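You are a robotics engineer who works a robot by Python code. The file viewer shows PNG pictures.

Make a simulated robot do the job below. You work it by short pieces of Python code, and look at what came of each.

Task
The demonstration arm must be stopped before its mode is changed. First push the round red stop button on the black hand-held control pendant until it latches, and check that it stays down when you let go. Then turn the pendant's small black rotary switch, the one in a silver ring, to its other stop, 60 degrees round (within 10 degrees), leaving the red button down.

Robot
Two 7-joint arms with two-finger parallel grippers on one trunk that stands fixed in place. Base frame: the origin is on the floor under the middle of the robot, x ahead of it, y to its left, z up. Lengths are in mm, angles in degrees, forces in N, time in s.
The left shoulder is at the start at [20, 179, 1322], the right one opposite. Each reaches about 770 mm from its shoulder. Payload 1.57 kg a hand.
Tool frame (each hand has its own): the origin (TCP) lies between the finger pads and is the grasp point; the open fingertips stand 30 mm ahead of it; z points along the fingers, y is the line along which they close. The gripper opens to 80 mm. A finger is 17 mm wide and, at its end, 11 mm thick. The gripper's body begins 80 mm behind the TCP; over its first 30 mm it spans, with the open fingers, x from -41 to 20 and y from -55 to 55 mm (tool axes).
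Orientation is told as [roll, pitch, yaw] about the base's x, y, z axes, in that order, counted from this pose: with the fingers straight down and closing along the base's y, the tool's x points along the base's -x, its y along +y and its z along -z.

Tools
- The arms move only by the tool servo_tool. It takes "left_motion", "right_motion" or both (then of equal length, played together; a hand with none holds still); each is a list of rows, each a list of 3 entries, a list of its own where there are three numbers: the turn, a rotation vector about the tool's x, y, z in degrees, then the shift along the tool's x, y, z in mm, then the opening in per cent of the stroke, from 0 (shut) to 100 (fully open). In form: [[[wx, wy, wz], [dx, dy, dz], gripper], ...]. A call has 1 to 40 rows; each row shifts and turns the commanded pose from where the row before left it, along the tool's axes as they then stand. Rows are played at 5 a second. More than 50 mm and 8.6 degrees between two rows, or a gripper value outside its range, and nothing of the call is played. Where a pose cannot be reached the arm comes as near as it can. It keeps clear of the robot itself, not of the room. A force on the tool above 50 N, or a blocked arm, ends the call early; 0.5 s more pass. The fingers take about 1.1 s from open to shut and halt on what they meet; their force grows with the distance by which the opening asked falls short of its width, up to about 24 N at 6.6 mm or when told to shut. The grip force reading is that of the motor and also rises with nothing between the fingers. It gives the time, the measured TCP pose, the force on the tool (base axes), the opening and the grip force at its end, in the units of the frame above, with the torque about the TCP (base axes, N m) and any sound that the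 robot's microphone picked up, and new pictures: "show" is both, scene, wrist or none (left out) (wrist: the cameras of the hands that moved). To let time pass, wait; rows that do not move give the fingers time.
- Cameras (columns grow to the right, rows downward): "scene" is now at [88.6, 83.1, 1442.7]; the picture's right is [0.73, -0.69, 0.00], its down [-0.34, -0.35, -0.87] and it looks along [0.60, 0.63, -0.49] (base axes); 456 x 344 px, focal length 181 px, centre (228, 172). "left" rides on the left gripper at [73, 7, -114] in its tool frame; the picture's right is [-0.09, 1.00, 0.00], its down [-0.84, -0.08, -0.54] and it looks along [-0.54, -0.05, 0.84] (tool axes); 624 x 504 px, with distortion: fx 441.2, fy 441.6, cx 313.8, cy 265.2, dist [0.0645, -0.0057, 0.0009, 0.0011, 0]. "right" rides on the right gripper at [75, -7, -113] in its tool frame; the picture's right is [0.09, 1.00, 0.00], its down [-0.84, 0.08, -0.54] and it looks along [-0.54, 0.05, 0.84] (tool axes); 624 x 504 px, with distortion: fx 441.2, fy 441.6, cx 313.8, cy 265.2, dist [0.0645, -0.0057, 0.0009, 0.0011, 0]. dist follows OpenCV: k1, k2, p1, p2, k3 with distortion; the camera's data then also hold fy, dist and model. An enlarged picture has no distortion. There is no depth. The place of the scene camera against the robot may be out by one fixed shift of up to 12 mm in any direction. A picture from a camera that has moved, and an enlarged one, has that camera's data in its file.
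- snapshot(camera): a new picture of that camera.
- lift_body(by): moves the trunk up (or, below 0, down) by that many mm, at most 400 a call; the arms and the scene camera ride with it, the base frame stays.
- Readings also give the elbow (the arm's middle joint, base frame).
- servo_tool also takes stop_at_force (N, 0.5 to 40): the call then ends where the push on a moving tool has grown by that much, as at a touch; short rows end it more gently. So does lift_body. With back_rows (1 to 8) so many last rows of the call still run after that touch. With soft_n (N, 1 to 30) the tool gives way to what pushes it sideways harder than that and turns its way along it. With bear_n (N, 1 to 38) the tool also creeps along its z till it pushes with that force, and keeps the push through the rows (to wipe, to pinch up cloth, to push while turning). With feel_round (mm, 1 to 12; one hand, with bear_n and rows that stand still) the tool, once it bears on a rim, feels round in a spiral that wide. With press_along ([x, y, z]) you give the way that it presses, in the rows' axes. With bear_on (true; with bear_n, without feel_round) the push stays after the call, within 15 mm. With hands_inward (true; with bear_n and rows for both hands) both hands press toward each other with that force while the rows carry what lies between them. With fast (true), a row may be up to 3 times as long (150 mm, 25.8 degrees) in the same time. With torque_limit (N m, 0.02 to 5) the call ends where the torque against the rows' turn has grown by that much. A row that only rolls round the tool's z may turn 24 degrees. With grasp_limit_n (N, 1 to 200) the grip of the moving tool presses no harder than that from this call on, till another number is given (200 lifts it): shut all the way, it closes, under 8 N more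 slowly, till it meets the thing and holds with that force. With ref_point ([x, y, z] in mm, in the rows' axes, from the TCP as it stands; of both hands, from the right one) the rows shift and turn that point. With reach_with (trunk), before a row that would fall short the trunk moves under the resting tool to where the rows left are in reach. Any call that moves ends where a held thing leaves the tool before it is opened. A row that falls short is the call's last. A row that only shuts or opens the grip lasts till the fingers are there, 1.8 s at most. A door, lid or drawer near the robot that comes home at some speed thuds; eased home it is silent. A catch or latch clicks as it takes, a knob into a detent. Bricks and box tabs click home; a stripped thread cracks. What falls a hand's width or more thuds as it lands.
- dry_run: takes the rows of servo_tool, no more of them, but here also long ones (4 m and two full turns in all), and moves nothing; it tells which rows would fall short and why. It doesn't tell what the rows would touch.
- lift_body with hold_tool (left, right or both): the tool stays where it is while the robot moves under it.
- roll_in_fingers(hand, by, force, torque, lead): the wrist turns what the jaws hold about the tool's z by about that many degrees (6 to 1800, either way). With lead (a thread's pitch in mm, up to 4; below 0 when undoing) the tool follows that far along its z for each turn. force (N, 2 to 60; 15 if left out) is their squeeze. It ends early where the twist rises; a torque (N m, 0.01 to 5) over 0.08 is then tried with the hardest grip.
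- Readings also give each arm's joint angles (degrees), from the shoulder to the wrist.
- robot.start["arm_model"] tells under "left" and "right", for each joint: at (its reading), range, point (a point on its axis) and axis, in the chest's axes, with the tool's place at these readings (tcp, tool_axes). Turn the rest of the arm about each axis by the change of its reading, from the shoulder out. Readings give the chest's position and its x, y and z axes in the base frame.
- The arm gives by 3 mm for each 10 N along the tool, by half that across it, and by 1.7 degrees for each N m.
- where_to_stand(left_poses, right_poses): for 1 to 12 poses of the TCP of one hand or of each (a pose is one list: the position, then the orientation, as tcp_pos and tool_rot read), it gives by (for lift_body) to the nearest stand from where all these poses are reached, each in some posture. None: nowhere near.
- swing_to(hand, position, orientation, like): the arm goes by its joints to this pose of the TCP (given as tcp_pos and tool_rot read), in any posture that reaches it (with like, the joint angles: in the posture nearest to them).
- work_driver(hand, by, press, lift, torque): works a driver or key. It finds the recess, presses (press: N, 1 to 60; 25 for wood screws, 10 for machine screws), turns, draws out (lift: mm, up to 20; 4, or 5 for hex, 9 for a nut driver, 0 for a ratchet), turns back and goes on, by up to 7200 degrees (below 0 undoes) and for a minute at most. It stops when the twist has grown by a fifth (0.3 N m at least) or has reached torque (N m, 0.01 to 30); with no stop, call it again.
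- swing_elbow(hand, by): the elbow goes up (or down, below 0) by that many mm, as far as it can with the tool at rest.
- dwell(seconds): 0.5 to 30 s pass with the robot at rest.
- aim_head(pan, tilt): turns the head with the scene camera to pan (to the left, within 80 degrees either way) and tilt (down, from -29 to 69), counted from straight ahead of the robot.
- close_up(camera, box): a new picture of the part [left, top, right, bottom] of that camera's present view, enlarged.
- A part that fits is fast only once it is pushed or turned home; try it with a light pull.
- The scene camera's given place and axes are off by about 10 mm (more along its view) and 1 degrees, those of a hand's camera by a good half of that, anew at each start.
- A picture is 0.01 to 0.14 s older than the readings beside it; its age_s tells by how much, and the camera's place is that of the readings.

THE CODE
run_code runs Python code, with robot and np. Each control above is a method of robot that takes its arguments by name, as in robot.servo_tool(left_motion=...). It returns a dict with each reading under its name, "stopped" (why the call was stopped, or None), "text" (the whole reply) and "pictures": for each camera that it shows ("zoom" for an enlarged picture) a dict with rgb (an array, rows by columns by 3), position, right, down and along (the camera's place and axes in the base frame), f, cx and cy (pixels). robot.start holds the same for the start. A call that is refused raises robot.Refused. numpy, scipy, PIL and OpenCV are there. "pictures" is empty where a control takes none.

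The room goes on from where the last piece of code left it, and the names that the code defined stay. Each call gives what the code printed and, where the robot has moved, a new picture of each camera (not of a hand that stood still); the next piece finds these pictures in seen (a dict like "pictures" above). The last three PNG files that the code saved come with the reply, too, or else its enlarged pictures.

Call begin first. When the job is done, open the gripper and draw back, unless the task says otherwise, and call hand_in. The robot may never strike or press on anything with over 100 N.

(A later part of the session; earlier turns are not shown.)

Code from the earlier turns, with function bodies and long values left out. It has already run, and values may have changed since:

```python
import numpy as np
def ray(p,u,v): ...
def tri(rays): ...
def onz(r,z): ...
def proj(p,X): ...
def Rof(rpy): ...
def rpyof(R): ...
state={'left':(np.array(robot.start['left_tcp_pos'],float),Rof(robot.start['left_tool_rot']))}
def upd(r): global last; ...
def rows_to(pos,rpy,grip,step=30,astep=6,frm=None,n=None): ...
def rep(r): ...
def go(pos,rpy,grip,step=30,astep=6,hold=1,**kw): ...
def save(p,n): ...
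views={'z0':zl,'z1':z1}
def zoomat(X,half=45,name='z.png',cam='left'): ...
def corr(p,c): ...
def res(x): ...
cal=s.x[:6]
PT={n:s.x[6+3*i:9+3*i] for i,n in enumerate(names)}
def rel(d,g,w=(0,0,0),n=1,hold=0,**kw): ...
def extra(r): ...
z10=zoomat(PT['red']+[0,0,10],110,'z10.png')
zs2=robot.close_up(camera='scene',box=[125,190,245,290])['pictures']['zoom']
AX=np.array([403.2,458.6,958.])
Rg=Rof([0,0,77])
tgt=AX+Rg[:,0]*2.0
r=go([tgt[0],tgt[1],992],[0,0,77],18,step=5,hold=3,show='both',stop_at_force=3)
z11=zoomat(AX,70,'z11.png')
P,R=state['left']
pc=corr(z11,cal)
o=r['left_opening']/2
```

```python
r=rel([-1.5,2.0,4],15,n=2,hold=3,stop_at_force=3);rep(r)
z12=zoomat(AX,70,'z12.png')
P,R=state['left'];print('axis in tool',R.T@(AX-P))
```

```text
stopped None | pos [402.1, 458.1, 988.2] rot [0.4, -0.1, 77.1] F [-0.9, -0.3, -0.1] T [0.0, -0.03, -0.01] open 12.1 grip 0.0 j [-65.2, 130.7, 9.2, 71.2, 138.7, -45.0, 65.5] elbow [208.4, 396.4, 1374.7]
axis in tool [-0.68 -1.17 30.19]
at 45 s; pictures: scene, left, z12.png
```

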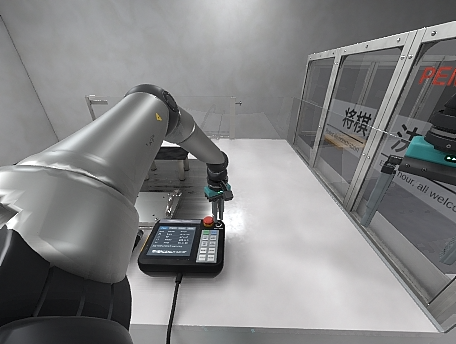

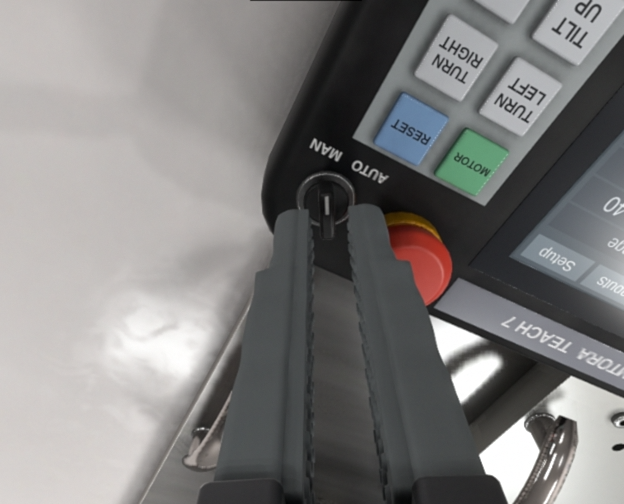

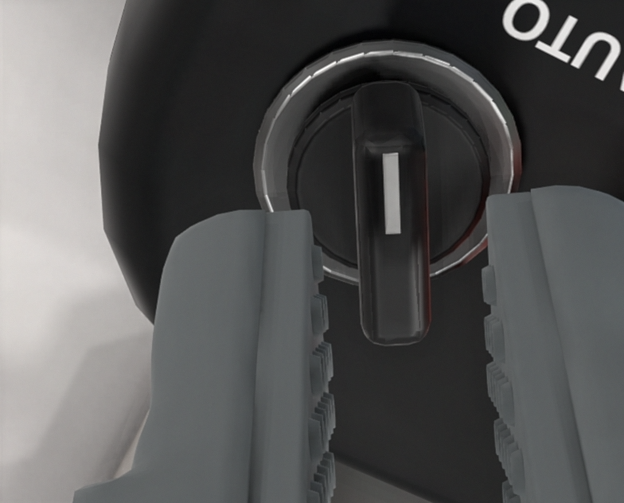

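```python
r=rel([0.5,-0.4,13],15,n=8,hold=3,stop_at_force=3);rep(r)
z13=zoomat(AX,70,'z13.png')
P,R=state['left'];print('axis in tool',R.T@(AX-P))
zs3=robot.close_up(camera='scene',box=[190,195,250,240])['pictures']['zoom'];save(zs3,'s3.png')
```

```text
stopped None | pos [402.0, 459.7, 981.4] rot [0.0, -0.6, 77.1] F [-0.1, -0.5, 0.5] T [0.02, -0.04, -0.01] open 12.1 grip 0.1 j [-66.6, 136.9, 0.2, 70.4, 154.0, -39.6, 56.9] elbow [225.7, 377.5, 1379.4]
axis in tool [ 1.05 -1.42 23.39]
at 48 s; pictures: scene, left, z13.png, s3.png
```

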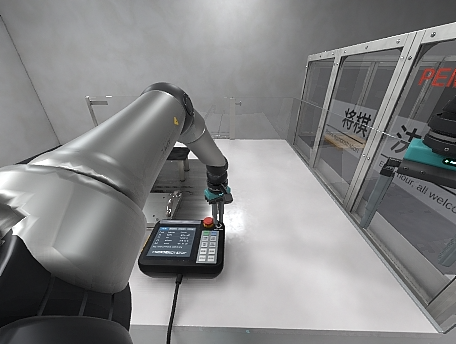

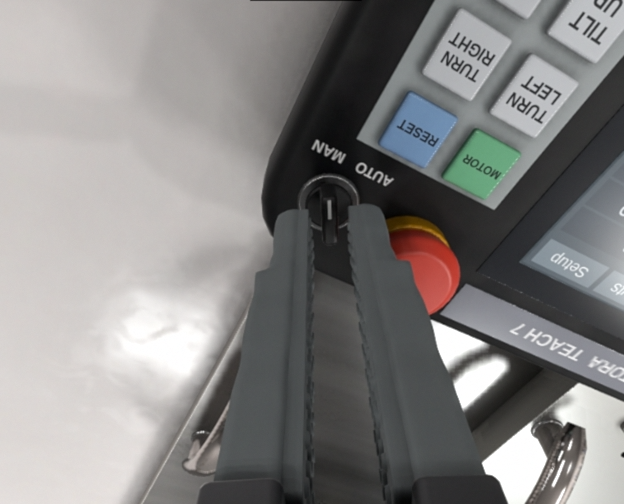

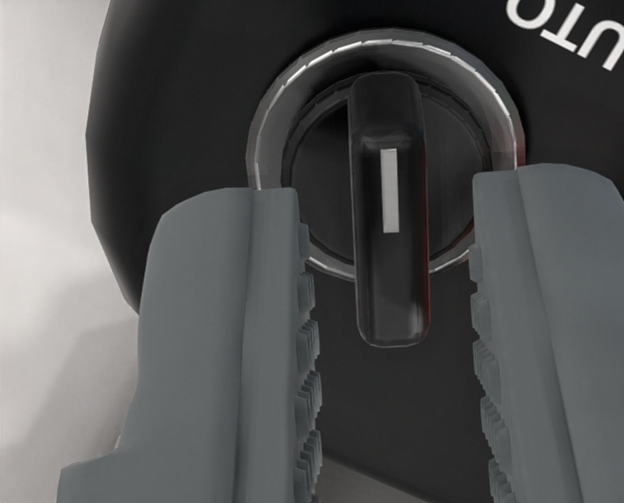

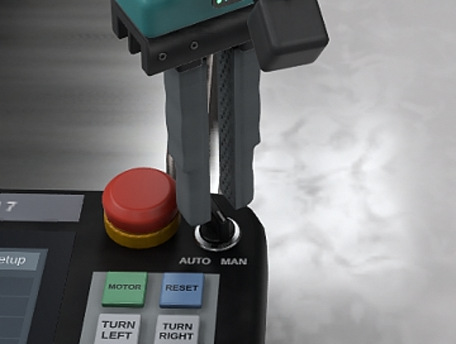

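```python
r=rel([0,0,-36],15,n=8,hold=2,stop_at_force=4);rep(r)
r=robot.lift_body(by=-80,hold_tool='both');upd(r);print(r['text'])
```

```text
stopped None | pos [403.1, 459.1, 1016.7] rot [0.0, -0.6, 77.1] F [-0.2, 0.4, -0.2] T [-0.01, 0.01, 0.04] open 12.1 grip 0.0 j [-59.2, 130.3, 6.9, 74.0, 137.1, -46.7, 66.9] elbow [196.9, 401.6, 1397.9]
clock: 51.8
left_tcp_pos: [402.1, 459.5, 1018.1]
left_tool_rot: [0.0, -0.6, 77.1]
left_contact_force: [0.4, -0.2, -0.2]
left_ft_torque: [0.0, 0.05, 0.0]
left_opening: 12.1
left_grasp_force: 0.1
left_joint angles: [-44.2, 130.7, 2.6, 77.5, 135.7, -56.1, 68.0]
left_elbow: [173.7, 397.9, 1360.4]
right_tcp_pos: [399.4, 28.8, 1246.8]
right_tool_rot: [0.1, -0.2, 0.0]
right_contact_force: [0.6, -1.1, 0.3]
right_ft_torque: [-0.02, 0.02, -0.03]
right_opening: 80.2
right_grasp_force: 0.2
right_joint angles: [114.8, 9.3, -82.9, 73.7, -68.8, 106.7, -110.9]
right_elbow: [285.6, -199.2, 1369.8]
trunk travel left (down, up): [-295.0, 275.0]
chest position: [-0.3, -0.4, 1243.2]
chest axes: [[1.0, 0.0, 0.0001], [0.0, 1.0, 0.0], [-0.0001, 0.0, 1.0]]
head pan, tilt: [46.6, 29.2]
at 52 s; pictures: scene, left
```

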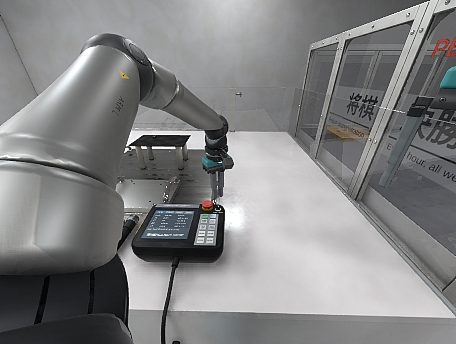

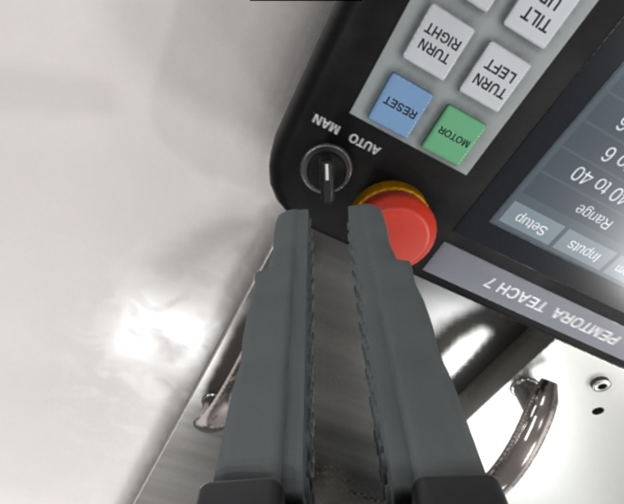

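```python
print(robot.dry_run(left_motion=[[[0,0,0],[0,0,45],15],[[0,0,65],[0,0,0],15]])['text'])
r=rel([0.5,-0.5,30],15,n=8,hold=3,stop_at_force=3);rep(r)
z14=zoomat(AX,70,'z14.png')
P,R=state['left'];print('axis in tool',R.T@(AX-P))
```

```text
every row is in reach
stopped None | pos [403.2, 457.4, 986.8] rot [0.0, -0.6, 77.1] F [-0.3, 0.3, -0.4] T [0.01, -0.04, 0.0] open 12.1 grip 0.0 j [-49.8, 130.1, 4.5, 76.8, 135.3, -52.3, 68.4] elbow [182.7, 398.2, 1344.0]
axis in tool [-0.87  0.27 28.81]
at 54 s; pictures: scene, left, z14.png
```

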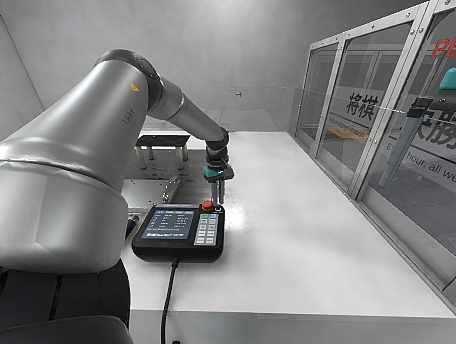

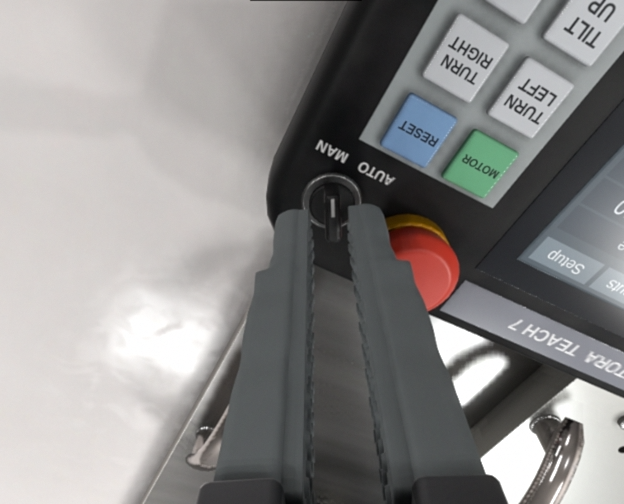

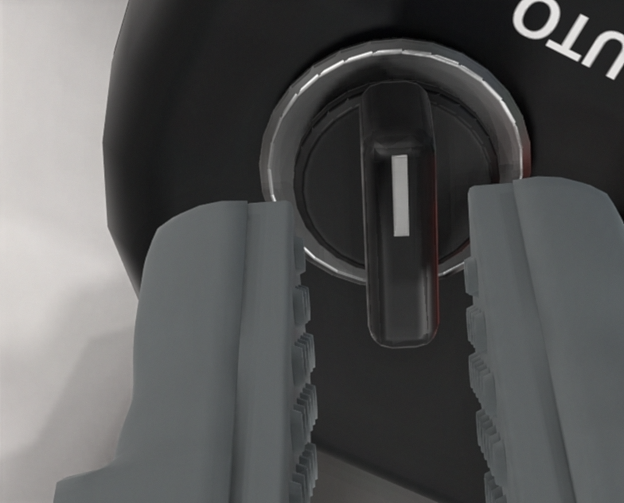

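```python
r=rel([0,1.2,2],15,n=1,hold=2,stop_at_force=3);rep(r)
r=rel([0,0,9.5],15,n=7,hold=3,stop_at_force=3);rep(r)
z15=zoomat(AX,70,'z15.png')
P,R=state['left'];print('axis in tool',R.T@(AX-P))
p=robot.snapshot(camera='scene')['pictures']['scene'];u,v=proj(p,AX);print(u,v)
zs3=robot.close_up(camera='scene',box=[int(u-32),int(v-26),int(u+32),int(v+22)])['pictures']['zoom'];save(zs3,'s3.png')
```

```text
stopped None | pos [402.1, 456.6, 984.4] rot [0.0, -0.6, 77.1] F [-0.1, -0.6, 0.0] T [0.0, -0.01, 0.03] open 12.1 grip 0.2 j [-49.7, 129.9, 4.3, 77.2, 135.1, -52.0, 68.5] elbow [183.2, 398.2, 1341.3]
stopped None | pos [402.3, 458.5, 975.5] rot [0.0, -0.6, 77.1] F [0.0, -0.4, -0.2] T [-0.01, 0.03, 0.03] open 12.1 grip 0.2 j [-51.6, 129.7, 5.1, 76.4, 135.1, -51.1, 68.2] elbow [185.7, 399.7, 1338.7]
axis in tool [-0.12 -0.85 17.5 ]
219.54956548152825 205.39156712678522
at 57 s; pictures: scene, left, z15.png, s3.png
```

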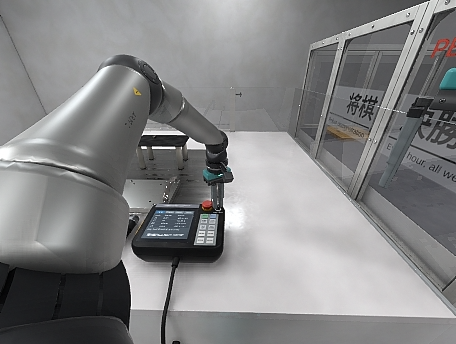

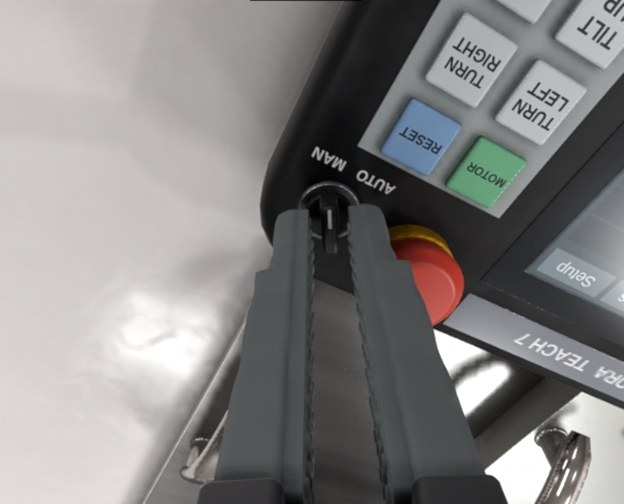

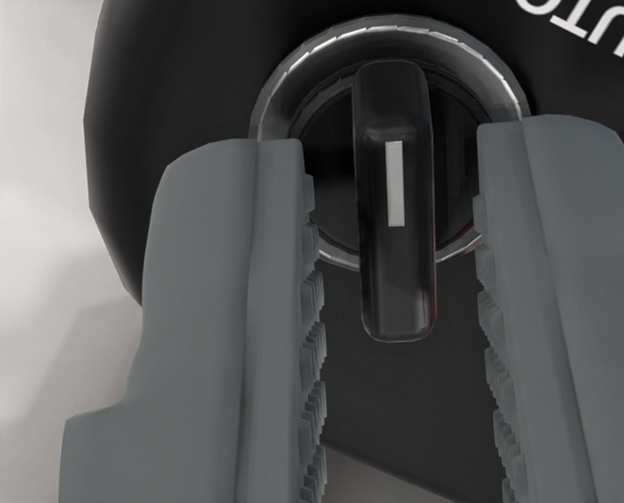

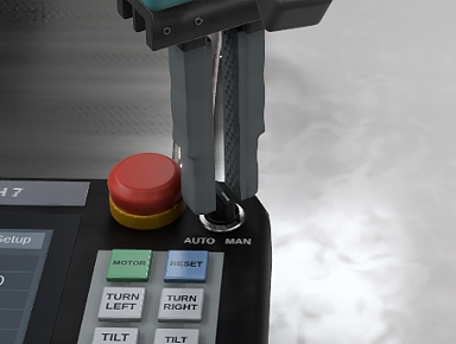

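```python
r=rel([0,0,0],0,n=1,hold=4,grasp_limit_n=18);rep(r)
for i in range(3):
    r=rel([0,0,0],0,w=(0,0,10),n=3,hold=2,torque_limit=0.3);rep(r);print(extra(r))
    if r['stopped']: break
z16=zoomat(AX,100,'z16.png')
```

```text
stopped None | pos [402.3, 458.4, 975.5] rot [-0.1, -0.6, 76.5] F [0.9, -0.4, 0.5] T [0.02, 0.02, -0.32] open 6.0 grip 21.3 j [-51.6, 129.7, 5.2, 76.4, 134.9, -51.1, 67.7] elbow [185.7, 399.7, 1338.7]
stopped None | pos [402.4, 458.5, 975.5] rot [0.1, -0.3, 67.2] F [1.1, 0.4, 2.0] T [-0.03, 0.03, 0.02] open 5.9 grip 21.0 j [-52.1, 128.4, 7.3, 76.1, 132.7, -52.4, 59.5] elbow [182.6, 404.9, 1335.8]
[]
stopped None | pos [402.4, 458.4, 975.5] rot [0.0, -0.5, 57.0] F [1.4, 1.7, 3.5] T [-0.01, 0.01, -0.01] open 5.9 grip 20.8 j [-52.2, 127.0, 9.2, 76.4, 130.2, -53.2, 50.5] elbow [176.2, 410.2, 1331.3]
[]
stopped None | pos [402.5, 458.4, 975.5] rot [0.0, -0.5, 47.1] F [2.8, 3.3, 2.6] T [-0.06, 0.04, 0.03] open 5.9 grip 21.2 j [-52.4, 125.7, 11.1, 76.5, 128.0, -54.1, 41.6] elbow [177.2, 414.0, 1326.7]
[]
at 62 s; pictures: scene, left, z16.png
```

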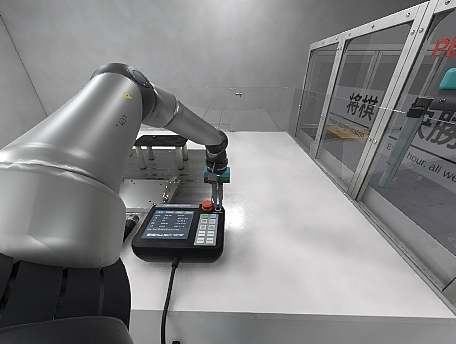

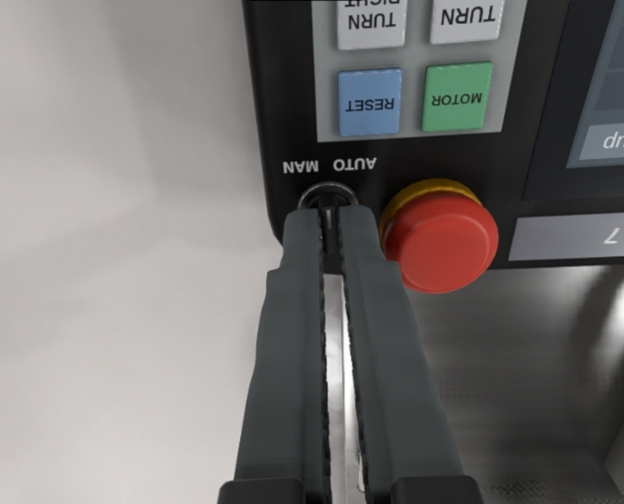

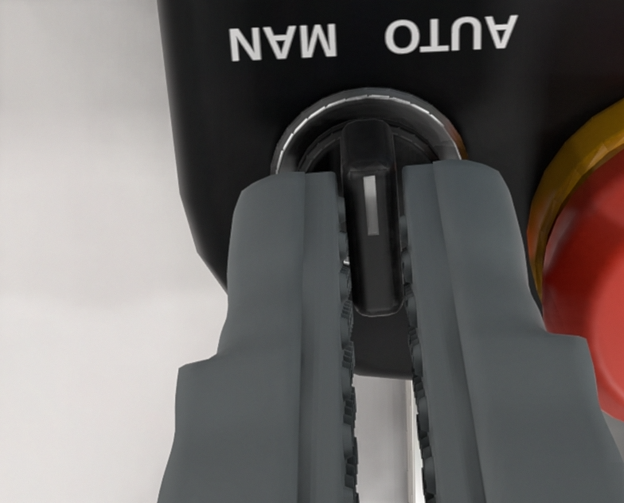

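```python
for a in (10,10,5,3,2,1.5,1.5,1.5):
    r=rel([0,0,0],0,w=(0,0,a),n=3 if a>4 else 2,hold=2,torque_limit=0.2);rep(r);print(extra(r))
    if r['stopped'] or abs(r['left_ft_torque'][2])>0.15: break
z17=zoomat(AX,100,'z17.png')
```

```text
stopped None | pos [402.7, 458.1, 975.5] rot [0.3, -0.5, 36.9] F [1.7, 1.0, 0.4] T [0.15, -0.17, -0.02] open 5.9 grip 20.2 j [-53.0, 124.9, 12.9, 76.4, 126.0, -55.2, 32.6] elbow [172.2, 413.0, 1325.4]
[]
stopped None | pos [402.7, 458.1, 975.5] rot [0.2, -0.4, 27.2] F [2.6, 0.6, -0.4] T [0.08, -0.17, -0.01] open 5.9 grip 21.1 j [-52.3, 124.7, 12.7, 76.5, 126.2, -55.5, 22.5] elbow [171.6, 416.1, 1324.2]
[]
stopped None | pos [402.3, 458.5, 976.1] rot [0.5, -0.4, 22.4] F [2.2, 2.8, 0.4] T [0.04, 0.04, 0.01] open 5.9 grip 21.5 j [-52.4, 124.4, 13.4, 76.7, 125.1, -55.8, 18.4] elbow [171.1, 415.0, 1321.5]
[]
stopped None | pos [402.4, 458.6, 976.1] rot [0.2, -0.2, 19.0] F [0.2, 0.5, -0.2] T [0.03, -0.03, -0.11] open 5.9 grip 20.6 j [-52.9, 123.9, 14.3, 76.3, 124.8, -56.4, 15.0] elbow [169.7, 417.7, 1322.2]
[]
stopped None | pos [402.4, 458.6, 976.1] rot [0.2, -0.4, 17.5] F [0.5, -0.4, 0.0] T [0.07, 0.01, -0.03] open 5.9 grip 20.9 j [-53.0, 123.8, 14.6, 76.3, 124.5, -56.5, 13.5] elbow [169.4, 416.3, 1322.0]
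[]
stopped None | pos [402.4, 458.6, 976.1] rot [0.2, -0.3, 15.7] F [2.4, 1.4, -0.2] T [-0.01, -0.01, -0.04] open 5.9 grip 21.2 j [-52.9, 123.5, 14.9, 76.4, 124.2, -56.6, 11.9] elbow [169.1, 414.0, 1320.4]
['heard: click']
stopped None | pos [402.3, 458.6, 976.1] rot [0.1, -0.4, 14.8] F [3.0, -0.1, 0.2] T [-0.03, 0.04, 0.18] open 5.9 grip 20.3 j [-52.9, 123.3, 15.0, 76.5, 124.0, -56.7, 11.0] elbow [168.7, 418.8, 1319.0]
[]
at 69 s; pictures: scene, left, z17.png
```

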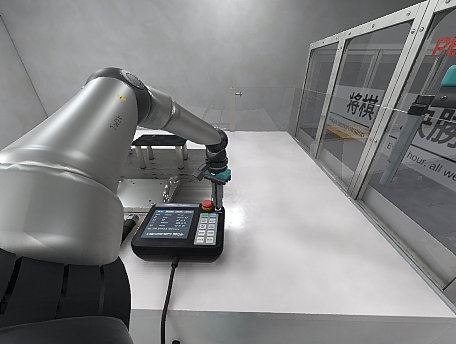

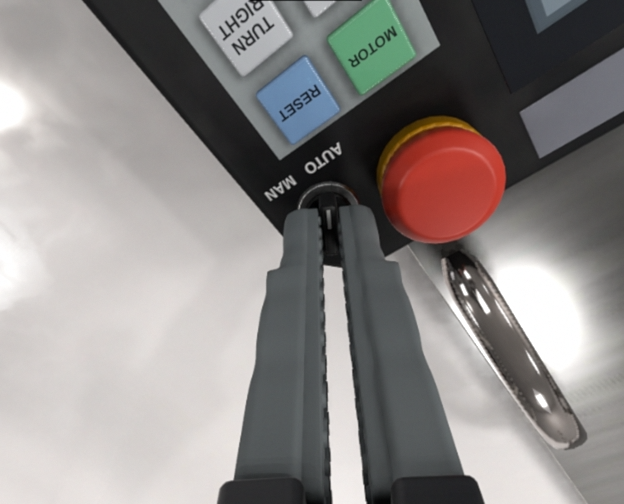

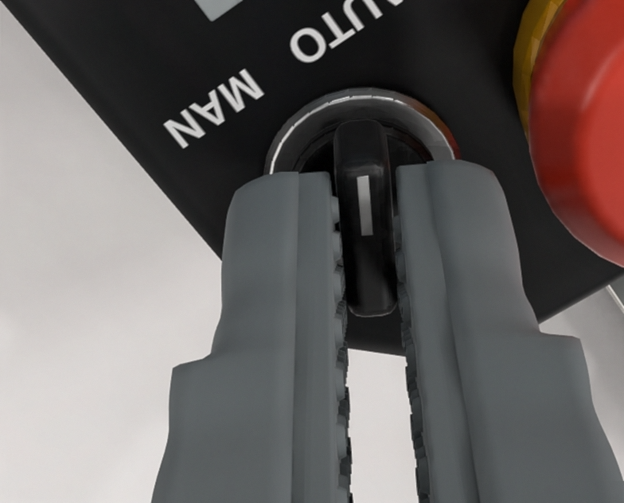

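```python
r=rel([0,0,0],0,w=(0,0,-0.8),n=1,hold=1);rep(r)
r=rel([0,0,0],13,n=1,hold=3);rep(r);print(extra(r))
r=rel([0,0,-40],13,n=10,hold=1,stop_at_force=5);rep(r);print(extra(r))
r=go([420,468,1060],[0,0,0],100,hold=5,show='both');print(extra(r))
z18=zoomat([392,472,955],90,'z18.png');views['z18']=z18
p=robot.snapshot(camera='scene')['pictures']['scene']
zs4=robot.close_up(camera='scene',box=[122,180,242,275])['pictures']['zoom'];save(zs4,'s4.png')
pc=corr(z18,cal)
for n in PT: print(n,proj(pc,PT[n]))
```

```text
stopped None | pos [402.3, 458.5, 976.1] rot [0.4, -0.3, 14.9] F [3.0, 0.3, 0.4] T [-0.03, -0.12, 0.05] open 5.9 grip 20.7 j [-52.9, 123.5, 14.9, 76.6, 123.9, -56.6, 11.4] elbow [167.2, 420.0, 1317.0]
stopped None | pos [401.6, 457.6, 975.1] rot [0.4, -0.3, 14.9] F [-0.5, 0.4, 0.1] T [-0.01, -0.01, 0.02] open 10.4 grip 0.2 j [-52.8, 123.5, 14.8, 76.8, 123.7, -56.6, 11.6] elbow [170.1, 417.7, 1320.9]
[]
stopped None | pos [403.1, 457.8, 1014.3] rot [0.4, -0.3, 14.9] F [0.0, 0.7, -0.6] T [0.03, 0.0, -0.02] open 10.4 grip 0.0 j [-46.0, 123.3, 13.9, 77.6, 123.2, -62.2, 11.8] elbow [158.7, 417.9, 1336.0]
[]
stopped None | pos [419.2, 468.4, 1062.1] rot [-0.1, 0.1, 0.2] F [0.4, 0.2, -0.4] T [0.01, 0.0, 0.03] open 80.2 grip 0.0 j [-46.1, 124.7, 19.5, 69.0, 125.2, -71.8, -6.9] elbow [164.2, 413.7, 1342.7]
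[]
in [254.62 343.83]
out [205.64 335.48]
c1 [117.23 214.84]
c2 [ 397.98 -170.2 ]
red [502.19 173.25]
ring [268.08 317.31]
lab [642.86 -60.48]
at 75 s; pictures: scene, left, z18.png, s4.png
```

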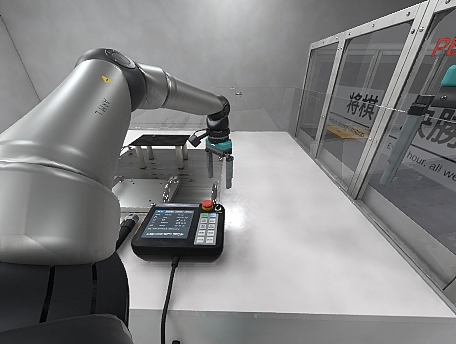

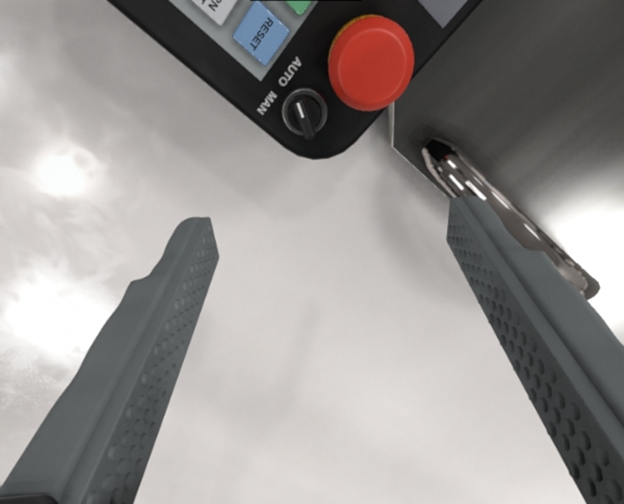

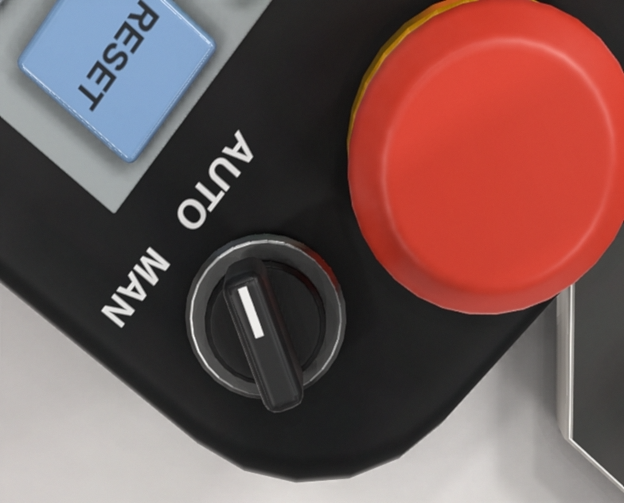

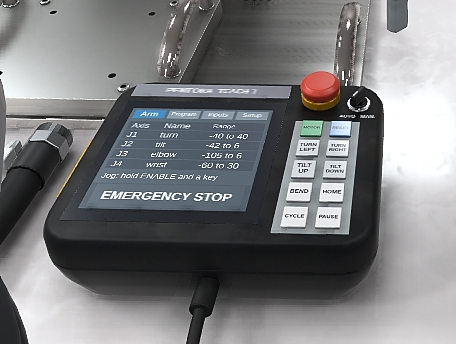

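```python
pc=corr(z18,cal)
a=onz(ray(pc,258,336),958);b=onz(ray(pc,243,287),958);d=b-a
print('pointer az now',np.degrees(np.arctan2(d[1],d[0])),'was -103')
print('keypad corner',onz(ray(pc,114,213),940.7),PT['c1'])
r=go([360,450,1160],[0,0,0],100,hold=3,show='both');print(extra(r))
r=robot.dwell(seconds=3);upd(r);print(extra(r))
z19=zoomat([385,478,955],70,'z19.png')
zs5=robot.close_up(camera='scene',box=[122,180,242,275])['pictures']['zoom'];save(zs5,'s5.png')
```

```text
pointer az now -167.41244088994765 was -103
keypad corner [386.99 437.31 940.7 ] [387.27 437.74 940.64]
stopped None | pos [360.4, 450.3, 1158.9] rot [-0.1, 0.1, 0.2] F [0.5, 0.5, -0.7] T [0.02, -0.01, 0.02] open 80.2 grip 0.0 j [-17.1, 120.0, 10.6, 84.3, 119.6, -85.0, 0.5] elbow [91.7, 426.4, 1374.8]
[]
[]
at 79 s; pictures: scene, left, z19.png, s5.png
```

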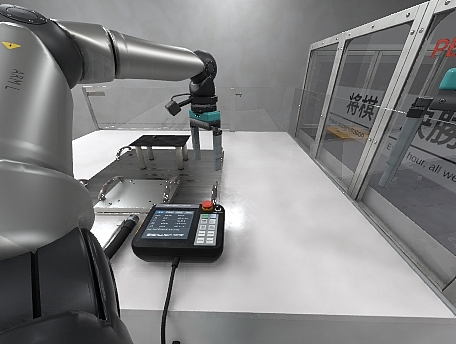

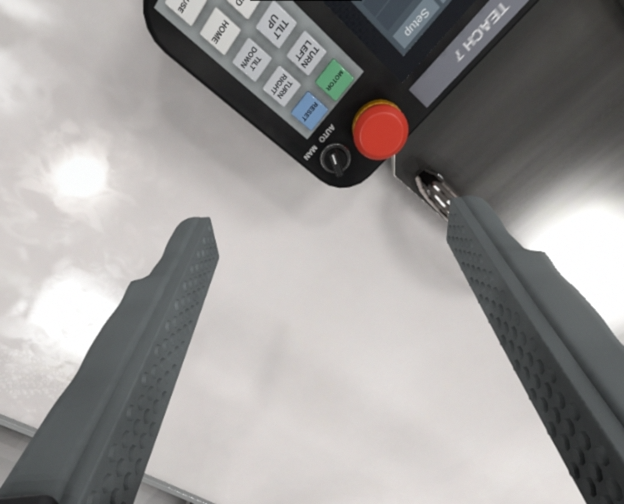

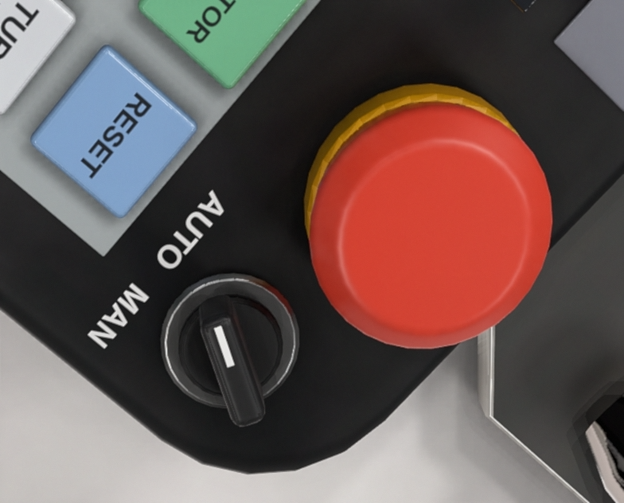

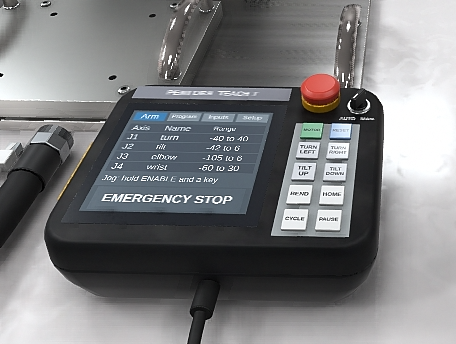

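Request:
hand_in()

```text
Handed in.
```

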